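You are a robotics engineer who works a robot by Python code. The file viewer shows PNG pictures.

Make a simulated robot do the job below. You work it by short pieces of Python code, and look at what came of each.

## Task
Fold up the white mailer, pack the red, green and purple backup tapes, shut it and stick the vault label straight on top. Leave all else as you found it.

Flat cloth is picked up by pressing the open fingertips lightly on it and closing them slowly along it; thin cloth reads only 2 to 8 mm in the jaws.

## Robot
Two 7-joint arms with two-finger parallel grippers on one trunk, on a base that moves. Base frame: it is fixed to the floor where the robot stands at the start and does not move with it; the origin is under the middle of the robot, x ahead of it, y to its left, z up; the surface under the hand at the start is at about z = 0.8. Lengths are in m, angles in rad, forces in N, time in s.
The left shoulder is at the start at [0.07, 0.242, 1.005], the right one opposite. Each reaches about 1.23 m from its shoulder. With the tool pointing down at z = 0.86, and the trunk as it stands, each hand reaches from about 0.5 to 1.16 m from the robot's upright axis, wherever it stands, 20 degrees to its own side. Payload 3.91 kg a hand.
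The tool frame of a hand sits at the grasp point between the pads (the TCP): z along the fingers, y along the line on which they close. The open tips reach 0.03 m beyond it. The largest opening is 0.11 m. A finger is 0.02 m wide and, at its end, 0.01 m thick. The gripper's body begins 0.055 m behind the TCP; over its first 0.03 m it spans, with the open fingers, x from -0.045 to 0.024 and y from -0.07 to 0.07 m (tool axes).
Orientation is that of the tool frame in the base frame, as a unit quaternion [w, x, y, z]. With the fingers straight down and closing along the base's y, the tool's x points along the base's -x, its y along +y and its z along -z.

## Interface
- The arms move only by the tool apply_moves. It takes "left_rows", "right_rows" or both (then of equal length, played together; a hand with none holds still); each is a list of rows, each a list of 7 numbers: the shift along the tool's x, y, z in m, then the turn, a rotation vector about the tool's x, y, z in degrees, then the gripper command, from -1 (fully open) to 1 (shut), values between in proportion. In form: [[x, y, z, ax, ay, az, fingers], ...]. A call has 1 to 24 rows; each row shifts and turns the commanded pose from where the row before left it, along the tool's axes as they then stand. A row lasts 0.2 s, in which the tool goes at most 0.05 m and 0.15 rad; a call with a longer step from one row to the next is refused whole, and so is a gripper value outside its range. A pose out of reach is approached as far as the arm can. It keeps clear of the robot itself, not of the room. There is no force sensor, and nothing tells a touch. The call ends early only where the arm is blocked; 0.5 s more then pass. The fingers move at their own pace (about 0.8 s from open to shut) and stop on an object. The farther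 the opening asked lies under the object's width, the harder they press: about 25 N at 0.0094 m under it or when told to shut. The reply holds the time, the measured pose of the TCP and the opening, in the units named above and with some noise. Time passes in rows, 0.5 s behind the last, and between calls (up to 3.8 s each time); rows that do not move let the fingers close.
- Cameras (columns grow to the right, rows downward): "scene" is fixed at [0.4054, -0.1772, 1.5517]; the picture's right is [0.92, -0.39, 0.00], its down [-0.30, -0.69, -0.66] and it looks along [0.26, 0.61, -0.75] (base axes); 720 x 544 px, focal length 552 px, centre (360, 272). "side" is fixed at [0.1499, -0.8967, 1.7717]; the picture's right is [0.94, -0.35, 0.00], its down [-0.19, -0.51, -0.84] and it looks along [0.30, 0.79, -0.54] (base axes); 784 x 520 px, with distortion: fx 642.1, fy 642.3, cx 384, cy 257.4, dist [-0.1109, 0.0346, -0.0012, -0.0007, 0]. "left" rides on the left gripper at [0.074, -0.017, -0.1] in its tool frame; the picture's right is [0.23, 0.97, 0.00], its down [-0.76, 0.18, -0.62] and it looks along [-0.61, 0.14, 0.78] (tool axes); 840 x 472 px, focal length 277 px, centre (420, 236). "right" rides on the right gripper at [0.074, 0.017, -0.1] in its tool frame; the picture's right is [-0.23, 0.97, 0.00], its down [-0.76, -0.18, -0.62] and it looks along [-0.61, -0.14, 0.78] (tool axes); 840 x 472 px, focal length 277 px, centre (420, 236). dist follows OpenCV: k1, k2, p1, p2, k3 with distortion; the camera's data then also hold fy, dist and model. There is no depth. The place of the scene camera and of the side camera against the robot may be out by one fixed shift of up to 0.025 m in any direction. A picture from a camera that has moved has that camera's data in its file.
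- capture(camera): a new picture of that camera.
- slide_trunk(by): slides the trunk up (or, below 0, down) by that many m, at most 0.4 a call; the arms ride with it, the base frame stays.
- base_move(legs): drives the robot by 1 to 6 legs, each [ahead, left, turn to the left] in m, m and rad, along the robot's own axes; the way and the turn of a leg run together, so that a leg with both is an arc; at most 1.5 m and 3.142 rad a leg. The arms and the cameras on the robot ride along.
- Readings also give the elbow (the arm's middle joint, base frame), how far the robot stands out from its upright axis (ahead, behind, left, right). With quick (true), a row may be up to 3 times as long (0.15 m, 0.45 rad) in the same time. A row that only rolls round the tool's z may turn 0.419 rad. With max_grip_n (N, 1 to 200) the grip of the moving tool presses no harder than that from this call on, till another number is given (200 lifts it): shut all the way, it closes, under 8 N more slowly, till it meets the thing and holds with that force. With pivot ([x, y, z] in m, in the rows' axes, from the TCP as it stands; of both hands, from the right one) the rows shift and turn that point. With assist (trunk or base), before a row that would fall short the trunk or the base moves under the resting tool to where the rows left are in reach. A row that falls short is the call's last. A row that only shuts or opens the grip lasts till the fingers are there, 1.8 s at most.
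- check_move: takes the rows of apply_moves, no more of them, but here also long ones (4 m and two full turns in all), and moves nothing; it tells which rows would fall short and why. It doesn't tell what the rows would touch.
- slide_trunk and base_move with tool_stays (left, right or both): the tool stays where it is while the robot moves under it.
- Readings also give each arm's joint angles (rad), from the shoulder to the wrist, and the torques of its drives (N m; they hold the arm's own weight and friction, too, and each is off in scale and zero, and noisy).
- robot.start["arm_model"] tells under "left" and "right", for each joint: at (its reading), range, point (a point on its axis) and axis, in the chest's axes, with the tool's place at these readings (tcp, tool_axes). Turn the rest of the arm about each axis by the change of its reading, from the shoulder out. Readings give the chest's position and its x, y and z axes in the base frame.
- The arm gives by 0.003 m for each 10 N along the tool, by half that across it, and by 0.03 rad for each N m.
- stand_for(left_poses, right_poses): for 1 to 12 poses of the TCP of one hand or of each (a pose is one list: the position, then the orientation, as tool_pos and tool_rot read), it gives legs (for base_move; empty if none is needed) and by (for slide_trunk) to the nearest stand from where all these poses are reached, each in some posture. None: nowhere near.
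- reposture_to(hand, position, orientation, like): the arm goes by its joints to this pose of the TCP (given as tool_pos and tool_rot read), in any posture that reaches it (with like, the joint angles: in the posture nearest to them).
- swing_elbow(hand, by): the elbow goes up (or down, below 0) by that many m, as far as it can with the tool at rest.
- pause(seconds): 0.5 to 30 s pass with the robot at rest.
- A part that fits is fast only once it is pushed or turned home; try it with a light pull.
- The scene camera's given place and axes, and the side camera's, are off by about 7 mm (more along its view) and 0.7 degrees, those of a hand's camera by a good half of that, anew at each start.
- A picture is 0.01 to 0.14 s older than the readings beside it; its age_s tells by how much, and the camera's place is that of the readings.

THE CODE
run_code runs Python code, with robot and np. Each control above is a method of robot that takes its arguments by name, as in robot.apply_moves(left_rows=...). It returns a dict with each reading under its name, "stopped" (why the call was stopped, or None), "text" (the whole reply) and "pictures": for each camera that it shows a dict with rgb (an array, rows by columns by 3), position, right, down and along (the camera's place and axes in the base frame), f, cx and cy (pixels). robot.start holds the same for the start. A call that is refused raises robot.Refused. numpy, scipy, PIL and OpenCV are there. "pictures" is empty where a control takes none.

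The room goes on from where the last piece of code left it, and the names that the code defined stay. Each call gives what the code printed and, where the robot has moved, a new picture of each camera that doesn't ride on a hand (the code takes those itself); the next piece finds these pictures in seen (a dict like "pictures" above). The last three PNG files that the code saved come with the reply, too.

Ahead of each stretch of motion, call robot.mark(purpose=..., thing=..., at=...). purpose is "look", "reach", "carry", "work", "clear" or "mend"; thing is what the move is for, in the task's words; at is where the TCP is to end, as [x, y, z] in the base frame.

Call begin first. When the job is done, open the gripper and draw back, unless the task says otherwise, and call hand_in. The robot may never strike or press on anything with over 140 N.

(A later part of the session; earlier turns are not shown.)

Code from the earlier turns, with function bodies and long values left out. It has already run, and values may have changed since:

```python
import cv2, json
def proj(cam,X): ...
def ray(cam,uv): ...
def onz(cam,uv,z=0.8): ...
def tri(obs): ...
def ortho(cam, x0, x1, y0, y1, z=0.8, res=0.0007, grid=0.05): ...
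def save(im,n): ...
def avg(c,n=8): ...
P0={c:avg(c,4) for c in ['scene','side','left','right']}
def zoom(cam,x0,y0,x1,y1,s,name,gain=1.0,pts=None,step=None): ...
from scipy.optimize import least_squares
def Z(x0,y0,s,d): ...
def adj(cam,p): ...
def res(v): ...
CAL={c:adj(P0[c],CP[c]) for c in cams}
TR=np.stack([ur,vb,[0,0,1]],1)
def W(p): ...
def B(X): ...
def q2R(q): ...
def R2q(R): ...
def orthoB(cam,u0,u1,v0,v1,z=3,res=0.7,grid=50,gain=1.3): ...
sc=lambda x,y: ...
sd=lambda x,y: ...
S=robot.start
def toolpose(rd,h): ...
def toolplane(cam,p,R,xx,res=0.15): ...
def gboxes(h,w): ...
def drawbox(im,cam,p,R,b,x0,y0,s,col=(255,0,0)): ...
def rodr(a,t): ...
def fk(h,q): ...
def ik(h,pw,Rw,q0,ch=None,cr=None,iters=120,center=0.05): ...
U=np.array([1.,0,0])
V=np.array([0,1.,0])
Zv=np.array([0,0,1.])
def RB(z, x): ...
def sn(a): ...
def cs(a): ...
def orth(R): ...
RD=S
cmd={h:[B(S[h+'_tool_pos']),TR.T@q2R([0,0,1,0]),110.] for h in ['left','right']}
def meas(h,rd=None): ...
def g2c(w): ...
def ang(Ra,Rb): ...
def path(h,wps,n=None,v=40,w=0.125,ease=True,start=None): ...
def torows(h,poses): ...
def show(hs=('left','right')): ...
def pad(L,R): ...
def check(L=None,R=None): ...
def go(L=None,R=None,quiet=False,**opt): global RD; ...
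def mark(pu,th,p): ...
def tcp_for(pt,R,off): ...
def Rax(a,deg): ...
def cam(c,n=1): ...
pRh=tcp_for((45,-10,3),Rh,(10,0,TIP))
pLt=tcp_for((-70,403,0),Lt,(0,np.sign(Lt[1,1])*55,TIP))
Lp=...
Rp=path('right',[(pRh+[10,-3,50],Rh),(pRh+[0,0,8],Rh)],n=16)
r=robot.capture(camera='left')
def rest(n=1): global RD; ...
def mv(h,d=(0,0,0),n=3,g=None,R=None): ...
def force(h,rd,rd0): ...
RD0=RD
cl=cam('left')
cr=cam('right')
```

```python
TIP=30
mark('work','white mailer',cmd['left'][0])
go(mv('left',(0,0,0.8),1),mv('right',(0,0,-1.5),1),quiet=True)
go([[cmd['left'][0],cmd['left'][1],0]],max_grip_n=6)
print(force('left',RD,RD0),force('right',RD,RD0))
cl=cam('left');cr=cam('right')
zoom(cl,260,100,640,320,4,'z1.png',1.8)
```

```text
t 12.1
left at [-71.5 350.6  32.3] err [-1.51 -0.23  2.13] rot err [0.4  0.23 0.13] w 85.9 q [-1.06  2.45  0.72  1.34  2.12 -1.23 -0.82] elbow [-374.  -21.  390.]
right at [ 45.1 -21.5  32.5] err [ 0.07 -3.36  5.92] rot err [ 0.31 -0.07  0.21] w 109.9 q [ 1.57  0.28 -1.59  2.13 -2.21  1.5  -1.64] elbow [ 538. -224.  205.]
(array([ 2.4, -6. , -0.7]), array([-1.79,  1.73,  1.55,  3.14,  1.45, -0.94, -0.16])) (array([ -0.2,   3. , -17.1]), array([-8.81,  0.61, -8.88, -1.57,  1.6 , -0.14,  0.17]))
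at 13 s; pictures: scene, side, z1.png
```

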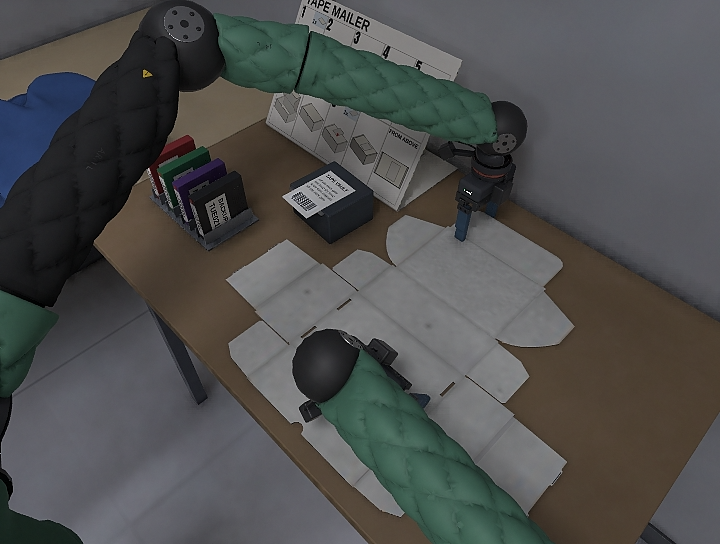

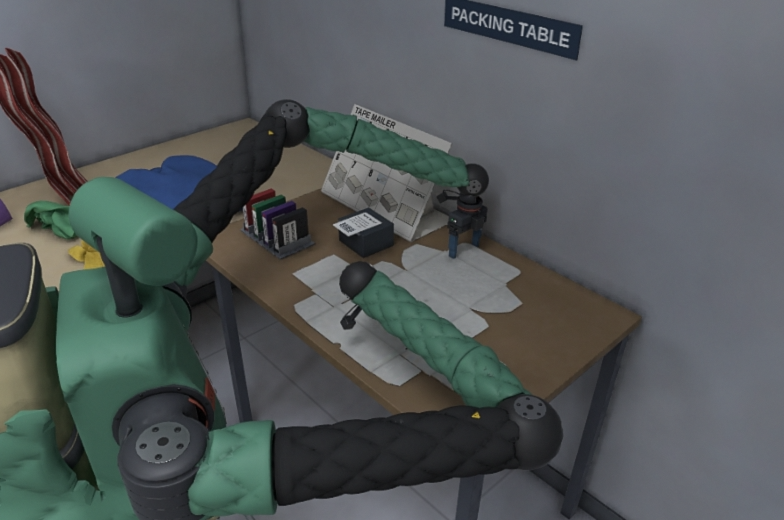

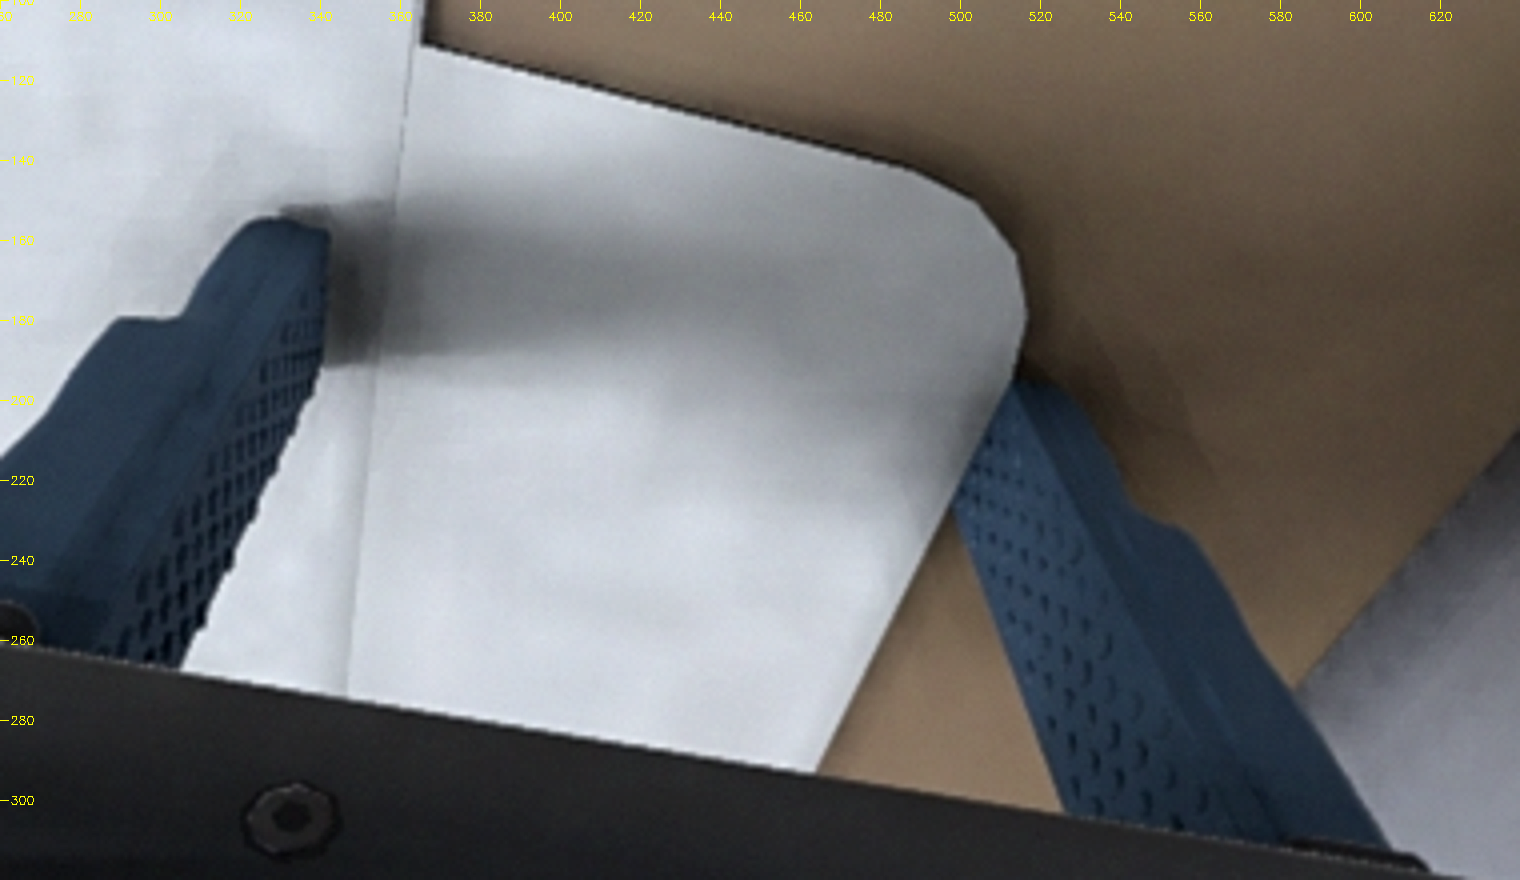

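```python
mark('work','white mailer',cmd['left'][0]+[0,0,28])
go(path('left',[(cmd['left'][0]+[0,0,28],)],n=6),max_grip_n=6)
print(force('left',RD,RD0),force('right',RD,RD0))
cl=cam('left');cr=cam('right')
zoom(cl,200,40,680,320,3,'z1.png',1.8);zoom(cr,240,150,700,320,3,'z2.png',1.6)
```

```text
t 14.5
left at [-72.  352.   59.9] err [-2.04  1.16  1.73] rot err [0.37 0.07 0.14] w 81.1 q [-1.03  2.45  0.72  1.34  2.13 -1.26 -0.82] elbow [-374.  -26.  405.]
right at [ 45.1 -21.7  32.5] err [ 0.09 -3.58  5.92] rot err [ 0.17 -0.04  0.19] w 109.9 q [ 1.57  0.28 -1.59  2.13 -2.21  1.5  -1.64] elbow [ 538. -224.  205.]
(array([ 4.4, -5.1, -1.5]), array([-1.87,  3.48,  1.47,  3.22,  1.61, -0.9 , -0.09])) (array([  0.1,   2.7, -17.2]), array([-9.  ,  0.81, -8.84, -1.43,  1.49, -0.13,  0.2 ]))
at 15 s; pictures: scene, side, z1.png, z2.png
```

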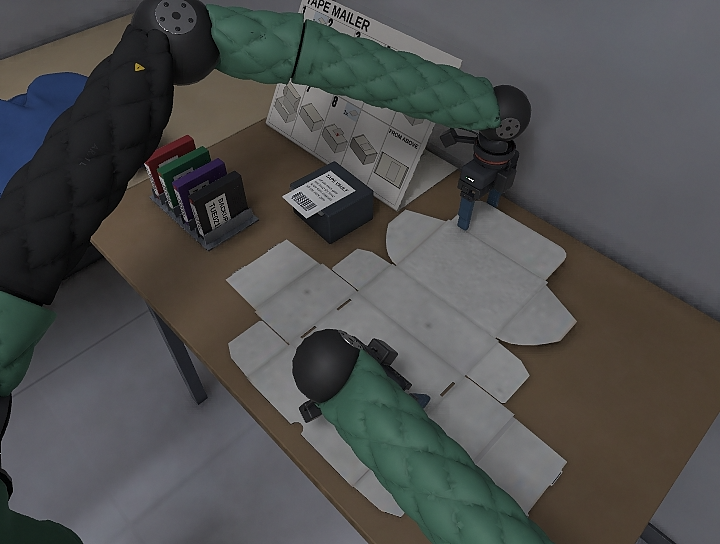

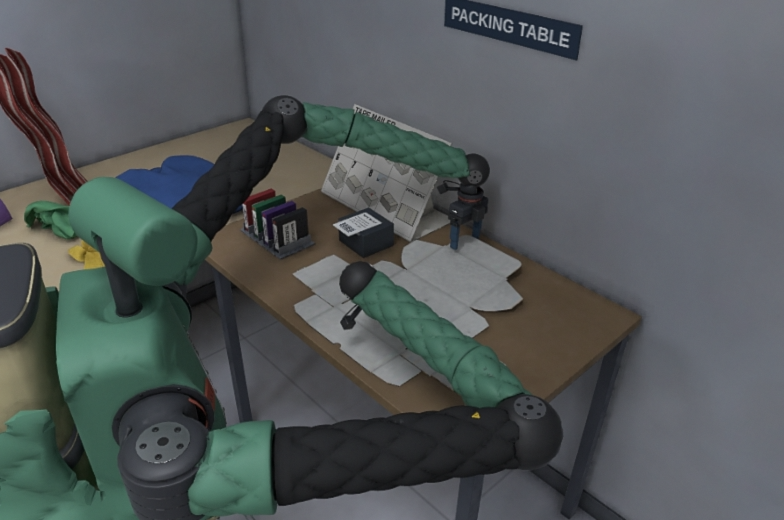

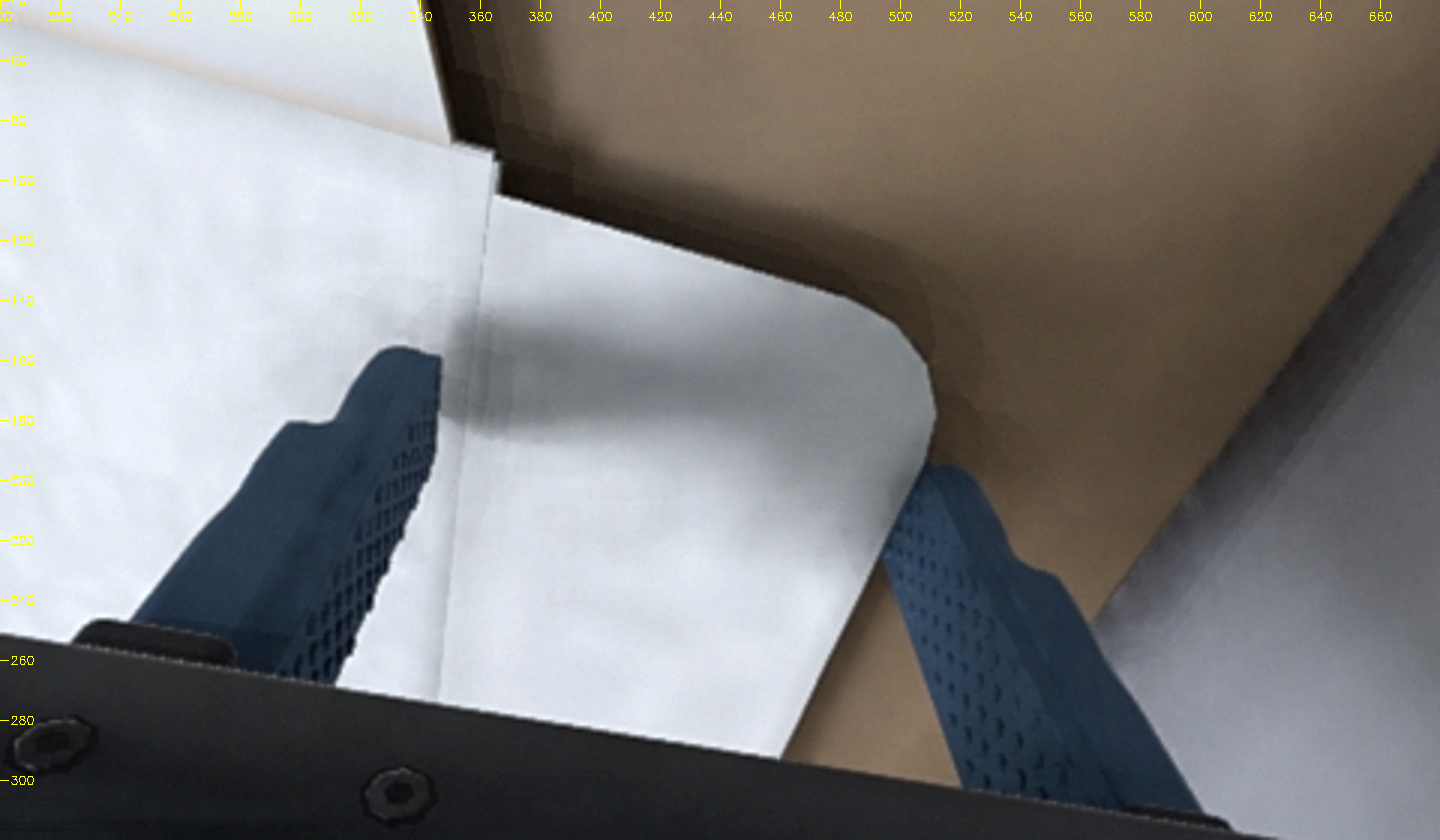

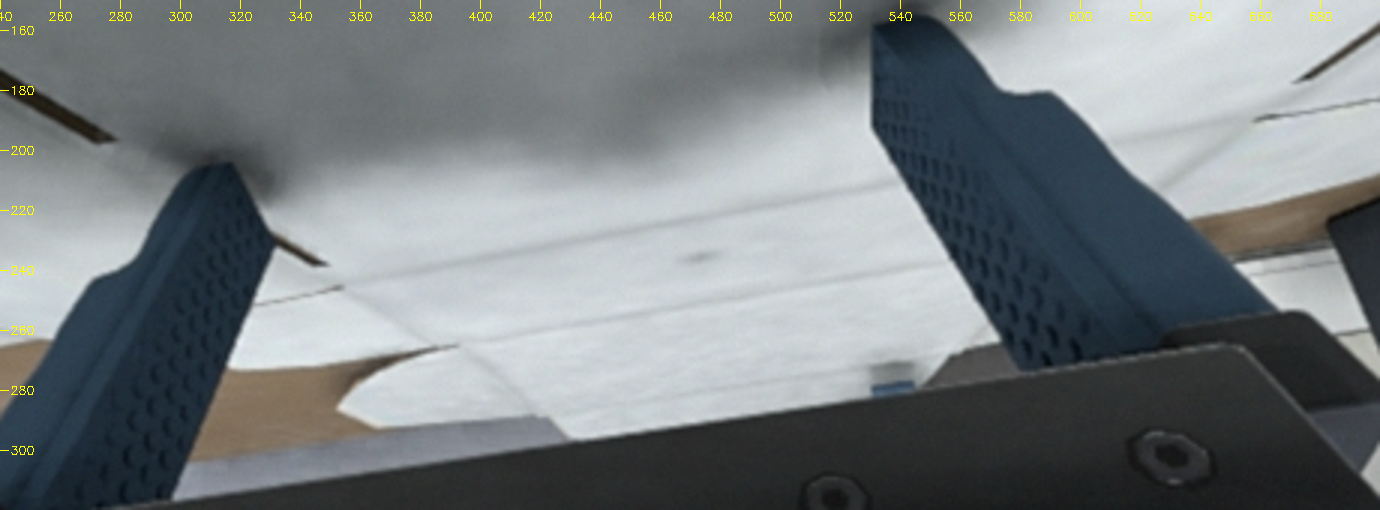

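```python
ZH=1.5
PAN={} # name:(parent,hinge point,axis,polygon)
PAN['floor']=(None,None,None,[(-120,-77.5),(120,-77.5),(120,77.5),(-120,77.5)])
PAN['front']=('floor',(0,-77.5),(-1,0,0),[(-118.5,-77.5),(118.5,-77.5),(118.5,-166),(10,-166),(0,-156),(-10,-166),(-118.5,-166)])
PAN['back']=('floor',(0,77.5),(1,0,0),[(-118.5,77.5),(118.5,77.5),(118.5,167),(-118.5,167)])
PAN['lid']=('back',(0,168),(1,0,0),[(-112,168),(112,168),(112,317.5),(-112,317.5)])
PAN['tuck']=('lid',(0,317),(1,0,0),[(-106.5,317),(106.5,317),(106.5,376),(104,386),(98,393),(84,398.5),(-84,398.5),(-98,393),(-104,386),(-106.5,376)])
for s,n in ((1,'R'),(-1,'L')):
    m=lambda L,t=1:[(s*a,t*b) for a,b in L]
    ear=[(118.5,80),(187,80),(190,83),(190,148),(165,161),(118.5,164)]
    PAN['eF'+n]=('front',(s*118.5,0),(0,-s,0),m(ear,-1))
    PAN['eB'+n]=('back',(s*118.5,0),(0,-s,0),m(ear))
    PAN['d'+n]=('lid',(s*111,0),(0,-s,0),m([(111,169),(122,170),(140,178),(160,194),(176,212),(190,232),(190,282),(111,310)]))
    PAN['o'+n]=('floor',(s*120,0),(0,-s,0),m([(120,-78.5),(211,-78.5),(211,78.5),(120,78.5)]))
    PAN['s'+n]=('o'+n,(s*211,0),(0,-s,0),m([(211,-74),(218,-74),(218,74),(211,74)]))
    PAN['i'+n]=('s'+n,(s*218,0),(0,-s,0),m([(218,-74),(304.5,-71),(304.5,-55),(308,-53),(308,-28),(304.5,-26),(304.5,26),(308,28),(308,53),(304.5,55),(304.5,71),(218,74)]))
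ST={k:0. for k in list(PAN)[1:]+['x','y','yaw','z']}
def frames(st):
    F={'floor':(Rax(Zv,st['yaw']),np.array([st['x'],st['y'],st['z']]))}
    for k,(par,hp,ax,_) in PAN.items():
        if par:
            R,t=F[par];Rk=Rax(ax,st[k]);hp=np.array([*hp,ZH]);F[k]=(R@Rk,t+R@(hp-Rk@hp))
    return F
def pt(st,k,p,z=2.5,F=None):
    R,t=(F or frames(st))[k];p=np.atleast_2d(np.array(p,float));return (np.c_[p,np.full(len(p),z)]@R.T+t).squeeze()
def overlay(c,st,x0,y0,x1,y1,s,name,gain=1.4,hands=(),only=None):
    a=zoom(c,x0,y0,x1,y1,s,None,gain);F=frames(st)
    for k in PAN:
        if only and k not in only: continue
        Pq=pt(st,k,PAN[k][3],F=F)
        for i in range(len(Pq)):
            seg=Pq[i-1]+np.linspace(0,1,12)[:,None]*(Pq[i]-Pq[i-1]);uv=proj(c,W(seg))
            if uv[:,0].min()>-5000 and np.abs(uv).max()<5000: cv2.polylines(a,[((uv-[x0,y0])*s).round().astype(np.int32)],False,(255,0,0),1)
    for h in hands:
        p,R,w=meas(h)
        for b in gboxes(h,w)[:4]: drawbox(a,c,W(p),TR@R,b,x0,y0,s,(0,255,255))
    if name: save(a,name)
    return a
def fit(obs,free,st0=None,sig=20):
    st=dict(st0 or ST);x0=np.array([st[k] for k in free])
    def f(x):
        st.update(zip(free,x));F=frames(st)
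        return np.r_[np.concatenate([proj(c,W(pt(st,k,p,F=F)))-np.array(uv) for c,k,p,uv in obs]),(x-x0)/sig]
    s=least_squares(f,x0);f(s.x);print({k:round(st[k],1) for k in free},'res',s.fun[:2*len(obs)].round(1));return st
from scipy.ndimage import map_coordinates, gaussian_filter
def efit(cs_,free,st0=None,only=None,rad=(6,4,2.5,2),sig=30,verbose=True):
    """edge fit: pull the model's outlines to the nearest strong picture edges"""
    st=dict(st0 or ST);x00=np.array([st[k] for k in free]);x0=x00.copy()
    G=[gaussian_filter(c['rgb'][...,2].astype(float),0.7) for c in cs_]
    S_=[]
    for k in PAN:
        if only and k not in only: continue
        q=np.array(PAN[k][3],float)
        for i in range(len(q)):
            L=np.linalg.norm(q[i]-q[i-1]);n=int(L/8)
            for t in (np.arange(n)+.5)/max(n,1): S_.append((k,q[i-1]+t*(q[i]-q[i-1]),(q[i]-q[i-1])/L))
    ks=np.array([s[0] for s in S_]);Pp=np.array([s[1] for s in S_]);Tt=np.array([s[2] for s in S_])
    def pts(st,Q):
        F=frames(st);o=np.zeros((len(Q),3))
        for k in set(ks): m=ks==k;o[m]=pt(st,k,Q[m],F=F)
        return W(o)
    for r in rad:
        A=pts(st,Pp);A2=pts(st,Pp+Tt);M=[]
        for c,g in zip(cs_,G):
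            a=proj(c,A);t=proj(c,A2)-a;t/=np.linalg.norm(t,axis=1)[:,None]+1e-9;n=np.c_[-t[:,1],t[:,0]]
            d=np.arange(-r-.5,r+.51,.25);q=a[:,None]+d[None,:,None]*n[:,None]
            val=map_coordinates(g,[q[...,1]-.5,q[...,0]-.5],order=1,mode='nearest')
            gr=np.abs(val[:,4:]-val[:,:-4]);j=gr.argmax(1);ok=(gr.max(1)>9)&(j>0)&(j<gr.shape[1]-1)&(a[:,0]>2)&(a[:,0]<g.shape[1]-2)&(a[:,1]>2)&(a[:,1]<g.shape[0]-2)
            M.append((ok,a+d[2:-2][j][:,None]*n,n))
        def f(x):
            st.update(zip(free,x));A=pts(st,Pp)
            return np.r_[np.concatenate([((proj(c,A[ok])-tg[ok])*n[ok]).sum(1) for c,(ok,tg,n) in zip(cs_,M)]),(x-x00)/sig]
        s=least_squares(f,x0,loss='cauchy',f_scale=0.7);x0=s.x;f(x0)
    if verbose: print({k:round(float(st[k]),1) for k in free},[int(m[0].sum()) for m in M],'med',np.median(np.abs(s.fun)).round(2))
    return st
print('flat check');efit([CAL['scene'],CAL['side']],['x','y','yaw','back','lid','tuck'])
cs1,cs2=cam('scene',2),cam('side',2)
ST.update(y=-3,yaw=.7,back=1,lid=5,tuck=3)
ST=efit([cs1,cs2],['x','y','yaw','back','lid','tuck','dR','dL'])
overlay(cs1,ST,210,170,600,544,3.5,'z1.png',hands=('left','right'))
overlay(cl,ST,200,0,680,320,3,'z2.png')
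```

```text
flat check
{'x': -0.8, 'y': 0.2, 'yaw': 0.0, 'back': 1.0, 'lid': -0.8, 'tuck': -1.1} [362, 327] med 0.28
{'x': -0.5, 'y': -2.4, 'yaw': 0.3, 'back': 3.2, 'lid': 2.8, 'tuck': 0.2, 'dR': -0.9, 'dL': 0.3} [338, 333] med 0.25
at 18 s; pictures: z1.png, z2.png
```

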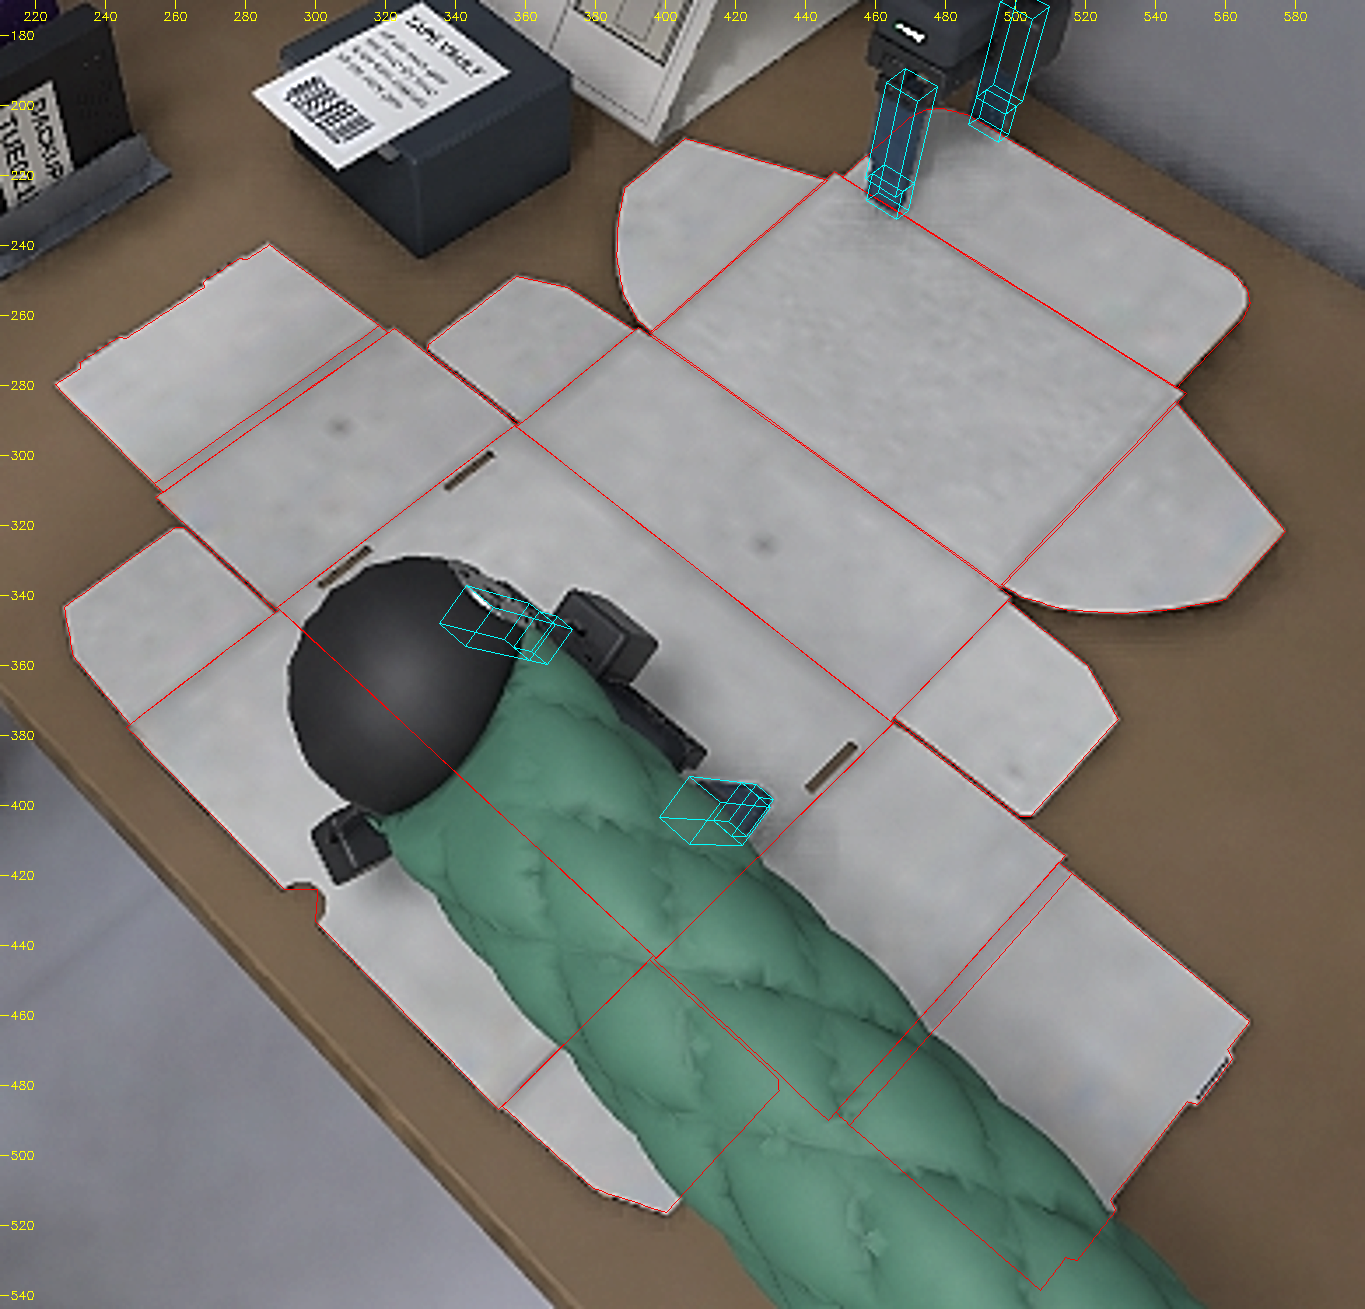

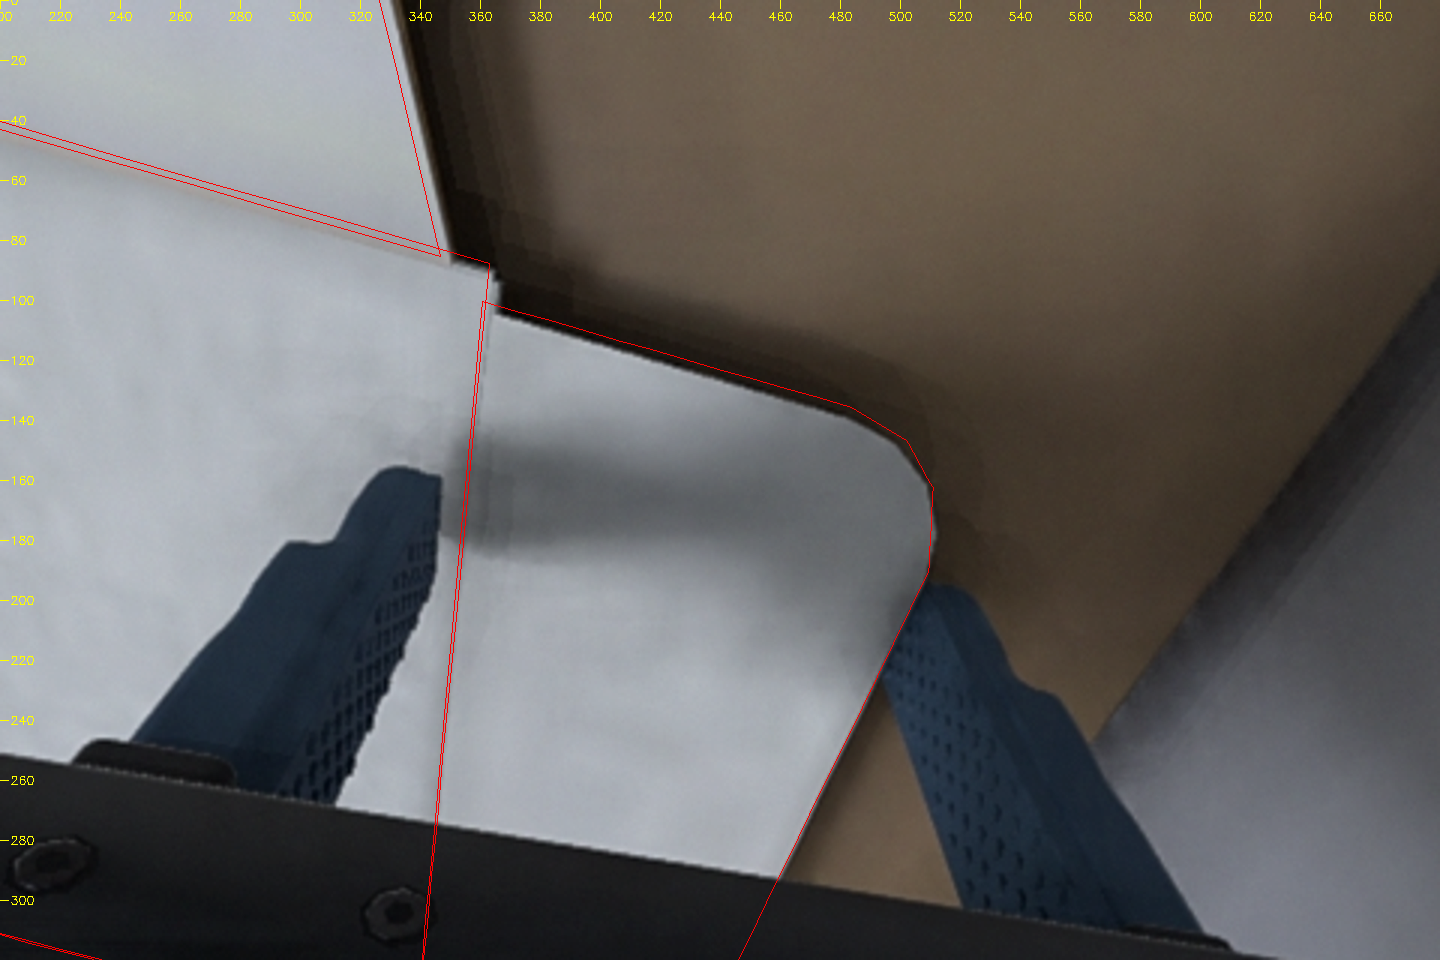

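```python
def Rl(beta): return RB((0,-sn(beta),-cs(beta)),-U)   # left hand, camera at -u, leaning back by beta
off=np.array([-1.,-2.0,1.2])  # measured minus commanded in free air
wp=[]
for th,be in [(12,4),(20,7),(28,10)]:
    e=np.array([-71,75+320*cs(th),1.5+320*sn(th)])
    Rq=Rl(be); wp.append((tcp_for(e,Rq,(0,42,29))-off*[0,1,1],Rq))
Lp=path('left',wp,n=9);check(Lp)
mark('work','white mailer',wp[-1][0])
go(Lp,max_grip_n=6)
print(force('left',RD,RD0),force('right',RD,RD0))
cl=cam('left');cs1,cs2=cam('scene'),cam('side')
zoom(cl,200,0,680,320,3,'z2.png',1.5)
zoom(cs1,330,60,640,420,3.5,'z1.png',1.4)
```

```text
every row is in reach
t 22.1
left at [-70.9 323.2 187.6] err [ 0.08 -0.04  1.22] rot err [ 0.04  0.13 -0.13] w 53.8 q [-0.92  2.45  0.77  1.3   2.25 -1.53 -0.85] elbow [-379.  -47.  448.]
right at [ 45.1 -21.7  32.5] err [ 0.09 -3.58  5.92] rot err [ 0.17 -0.04  0.19] w 109.9 q [ 1.57  0.28 -1.59  2.13 -2.21  1.5  -1.64] elbow [ 540. -223.  203.]
(array([ 2.5,  4. , -1.5]), array([-1.34,  1.65, -0.34, -1.3 ,  0.29, -0.32,  0.12])) (array([ -1.3,   2.8, -17. ]), array([-8.87, -0.2 , -8.67, -1.26,  1.42,  0.  ,  0.17]))
at 23 s; pictures: scene, side, z2.png, z1.png
```

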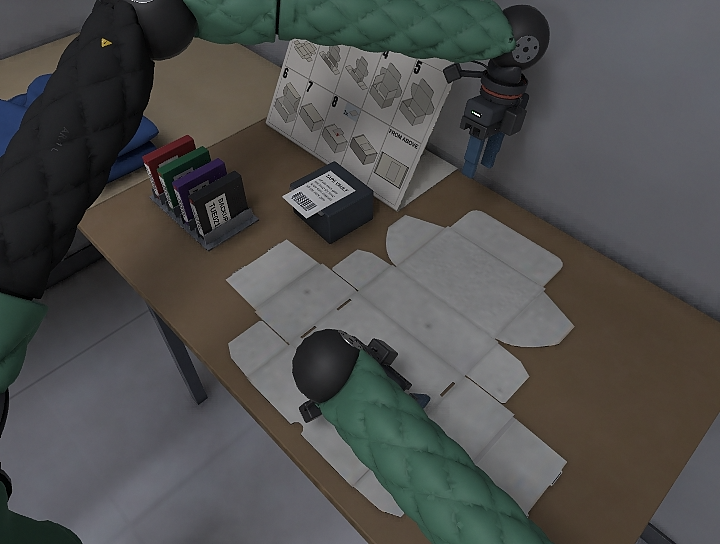

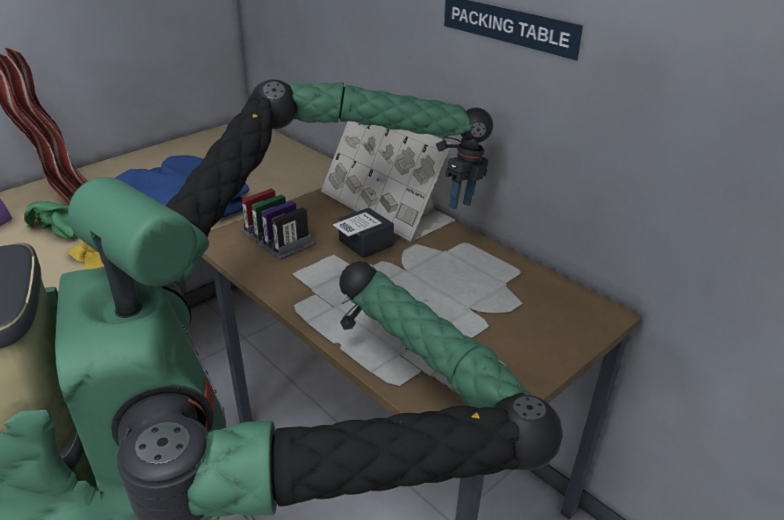

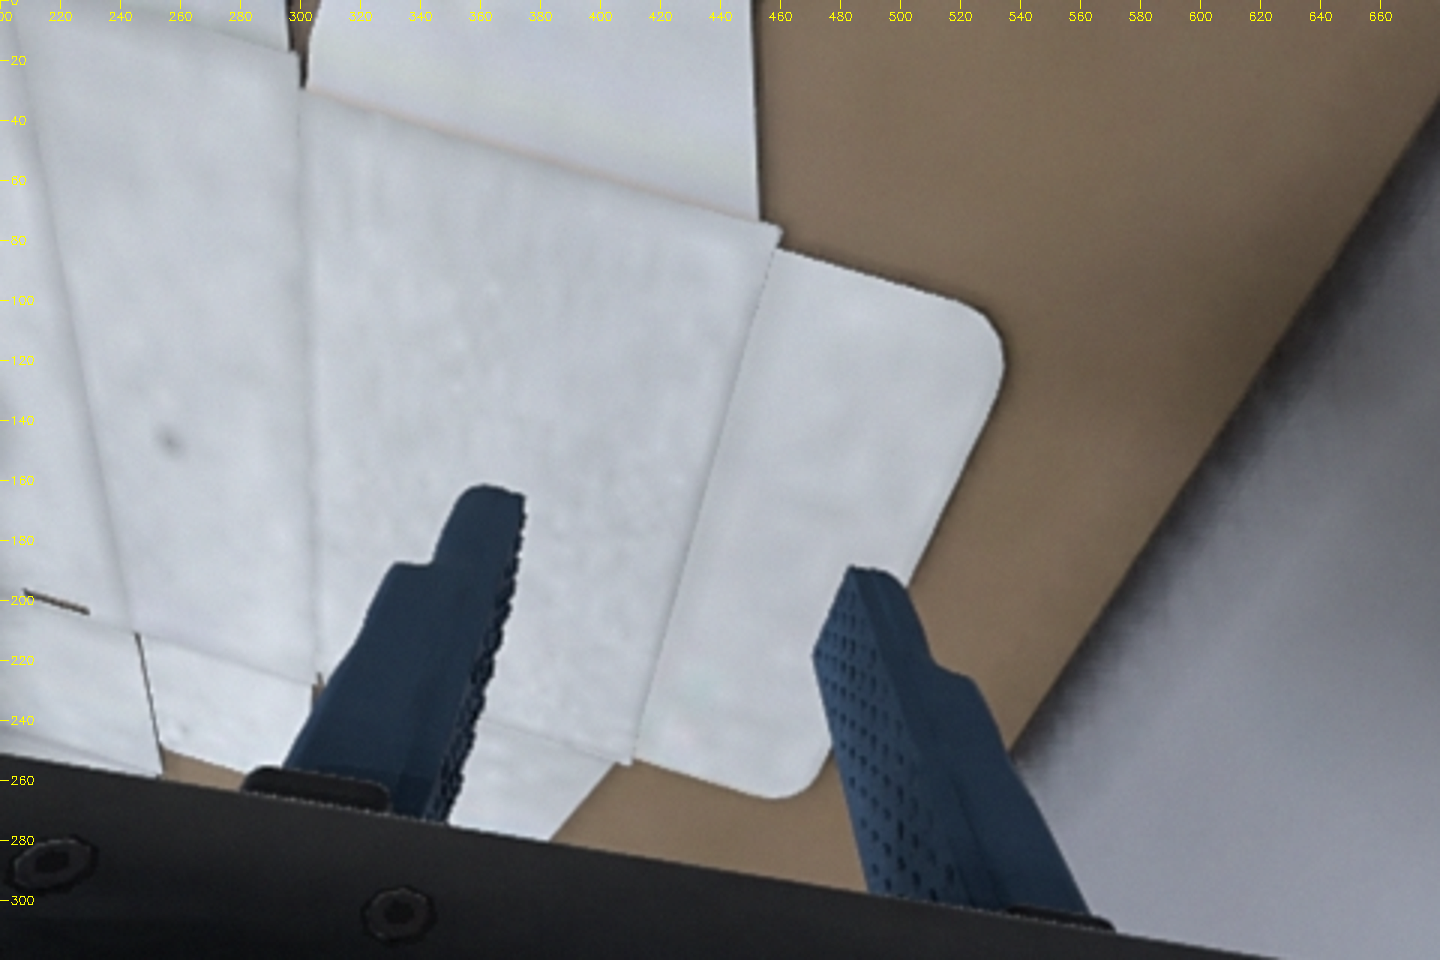

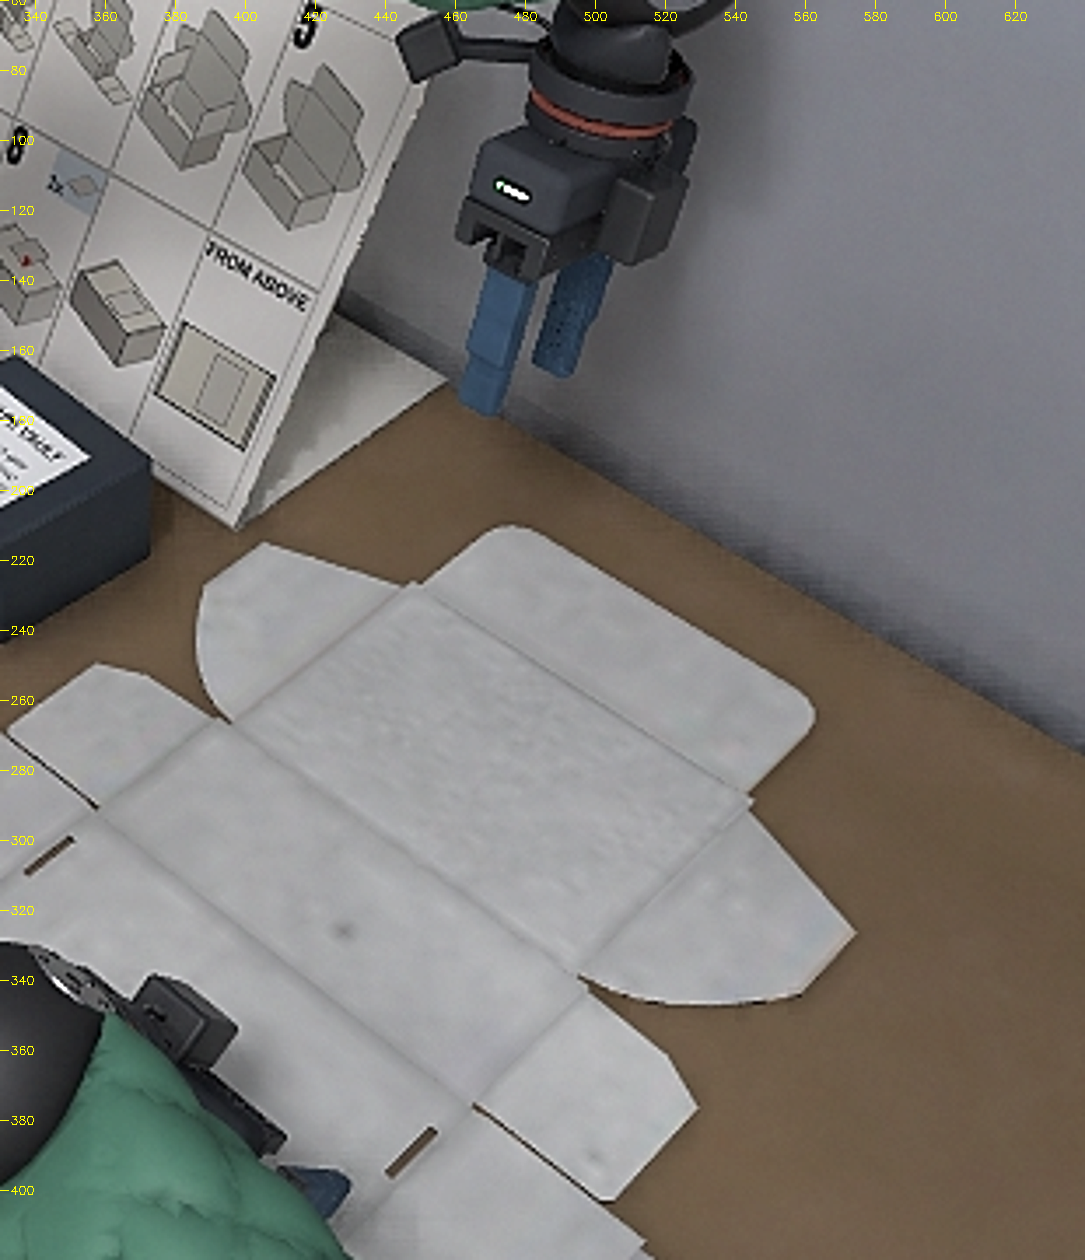

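```python
ST.update(back=0,lid=0,tuck=0,dR=0,dL=0)
ST=efit([cs1,cs2],['x','y','yaw']); print(pt(ST,'tuck',[(-20,398.5),(-20,317)]))
Rq=Rl(2.0)
pA=tcp_for((-20,400.5,0),Rq,(0,50,30))
print(pA)
Lp=path('left',[(pA+[-3,1,40],Rq,100),(pA+[0,1.5,-2.0],Rq,100)],n=8);check(Lp)
mark('mend','white mailer',pA)
go(Lp,mv('right',(0,0,-2.5),8),max_grip_n=200)
print(force('left',RD,RD0),force('right',RD,RD0))
cl=cam('left')
zoom(cl,260,100,640,320,4,'z1.png',1.8)
```

```text
{'x': -0.8, 'y': -2.0, 'yaw': 0.3} [335, 340] med 0.47
[[-23.1657 396.4062   2.5   ]
 [-22.6829 314.9076   2.5   ]]
[-20.     351.5774  31.7267]
every row is in reach
t 27.2
left at [-20.9 350.2  31.8] err [-0.9  -2.93  2.07] rot err [ 0.06  0.2  -0.12] w 99.8 q [-1.09  2.52  0.75  1.31  2.13 -1.23 -0.78] elbow [-336.  -10.  389.]
right at [ 45.1 -21.9  32.4] err [ 0.14 -3.71  8.32] rot err [ 0.54 -0.    0.23] w 109.9 q [ 1.57  0.28 -1.59  2.13 -2.22  1.5  -1.64] elbow [ 540. -223.  203.]
(array([-3.4, -1.4,  1.9]), array([ 0.92, -2.81,  0.12, -0.48,  0.12, -0.08, -0.05])) (array([ -1.3,   3.9, -22.5]), array([-11.53,  -0.01, -11.67,  -1.9 ,   2.28,  -0.04,   0.07]))
at 27 s; pictures: scene, side, z1.png
```

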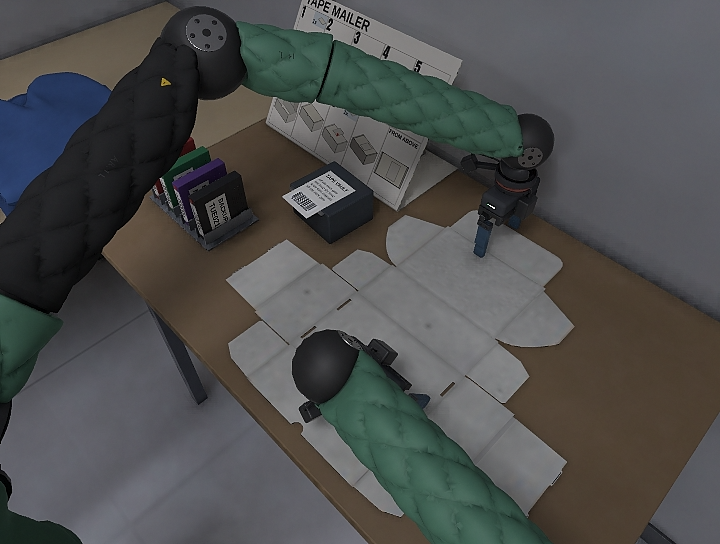

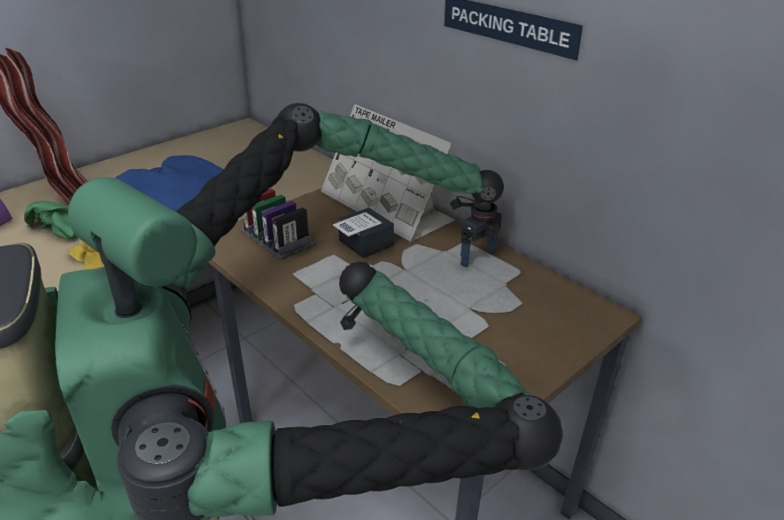

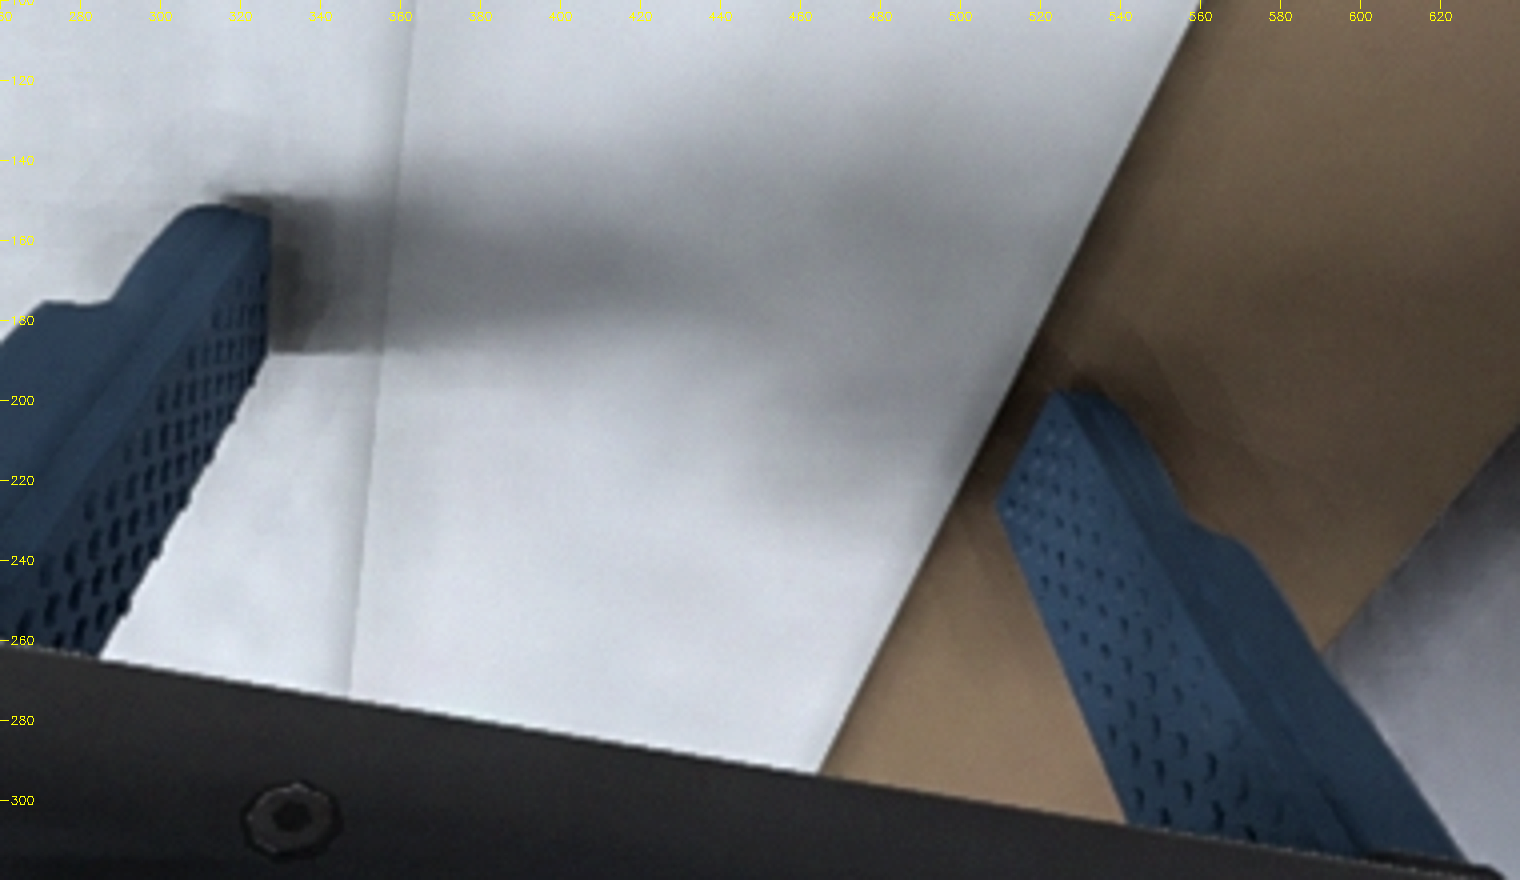

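```python
def rock(Hs,Rlen,Ps,ori,out,other,amax,a0=-2.0,n=9,bias=(0,0,0),press=1.5):
    """fold a flap by rocking about finger B. Hs: hinge coord along 'out'; Ps: pivot coord; ori(alpha)->R; other: fixed lateral offset vector"""
    ph=np.linspace(-2,100,400);E=np.c_[Hs+Rlen*cs(ph)-Ps,1.25+Rlen*sn(ph)-2.5]
    al=np.degrees(np.arctan2(E[:,1],E[:,0]));ww=np.hypot(*E.T)-7
    sp=np.ones(n);sp[0]=.6;sp[-1]=.7;A=a0+(amax-a0)*np.cumsum(sp)/sp.sum();L=[]
    for a in A:
        w=np.interp(a,al,ww);R=ori(a);sg=np.sign(R[:,1]@out)
        L.append([tcp_for(np.array(other)+Ps*out+[0,0,2.5-press],R,(0,-sg*(w/2+7),30))-np.array(bias),R,0])
    print('flap angle',np.interp(amax,al,ph).round(1),'w',np.interp([0,amax],al,ww).round(1))
    return L
c0=cmd['left']
pre=[[c0[0]+[0,0,-1.0],c0[1],100],[c0[0]+[0,0,-1.0],c0[1],0]]
Lp=rock(314,81.5,299,lambda a:Rl(-a),V,(-20,0,0),55,bias=(0,-2,1.2))
print(np.array([l[0] for l in pre+Lp]).round(1))
check(pre+Lp)
mark('work','white mailer',Lp[-1][0])
go(pre+Lp,max_grip_n=9)
print(force('left',RD,RD0),force('right',RD,RD0))
cl=cam('left');cs1,cs2=cam('scene'),cam('side')
zoom(cl,200,0,680,320,3,'z2.png',1.5)
zoom(cs1,330,100,640,420,3.5,'z1.png',1.4)
```

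```text
flap angle 64.2 w [89.5 81. ]
[[-20.  353.1  28.7]
 [-20.  353.1  28.7]
 [-20.  351.6  31.7]
 [-20.  347.2  37.5]
 [-20.  342.1  42.6]
 [-20.  336.2  47.1]
 [-20.  329.9  50.7]
 [-20.  323.1  53.4]
 [-20.  316.   55.2]
 [-20.  308.7  56. ]
 [-20.  303.7  55.9]]
every row is in reach
t 34.7
left at [-20.4 300.7  57. ] err [-0.44 -2.98  1.07] rot err [ 0.07 -0.29 -0.13] w 53.9 q [-0.91  2.41  0.59  1.9   0.74 -0.96  0.35] elbow [-403.  -51.  437.]
right at [ 46.2 -23.   33.4] err [ 1.19 -4.87  9.32] rot err [0.1  0.01 0.47] w 109.9 q [ 1.57  0.28 -1.59  2.12 -2.21  1.5  -1.64] elbow [ 538. -221.  201.]
(array([ 4.9,  3.9, -8.5]), array([-6.95,  1.02, -0.57,  1.35, -0.51, -0.42,  0.06])) (array([ -3.1,   5.2, -21.4]), array([-11.12,  -0.78, -10.5 ,  -2.1 ,   1.66,  -0.61,   0.25]))
at 36 s; pictures: scene, side, z2.png, z1.png
```

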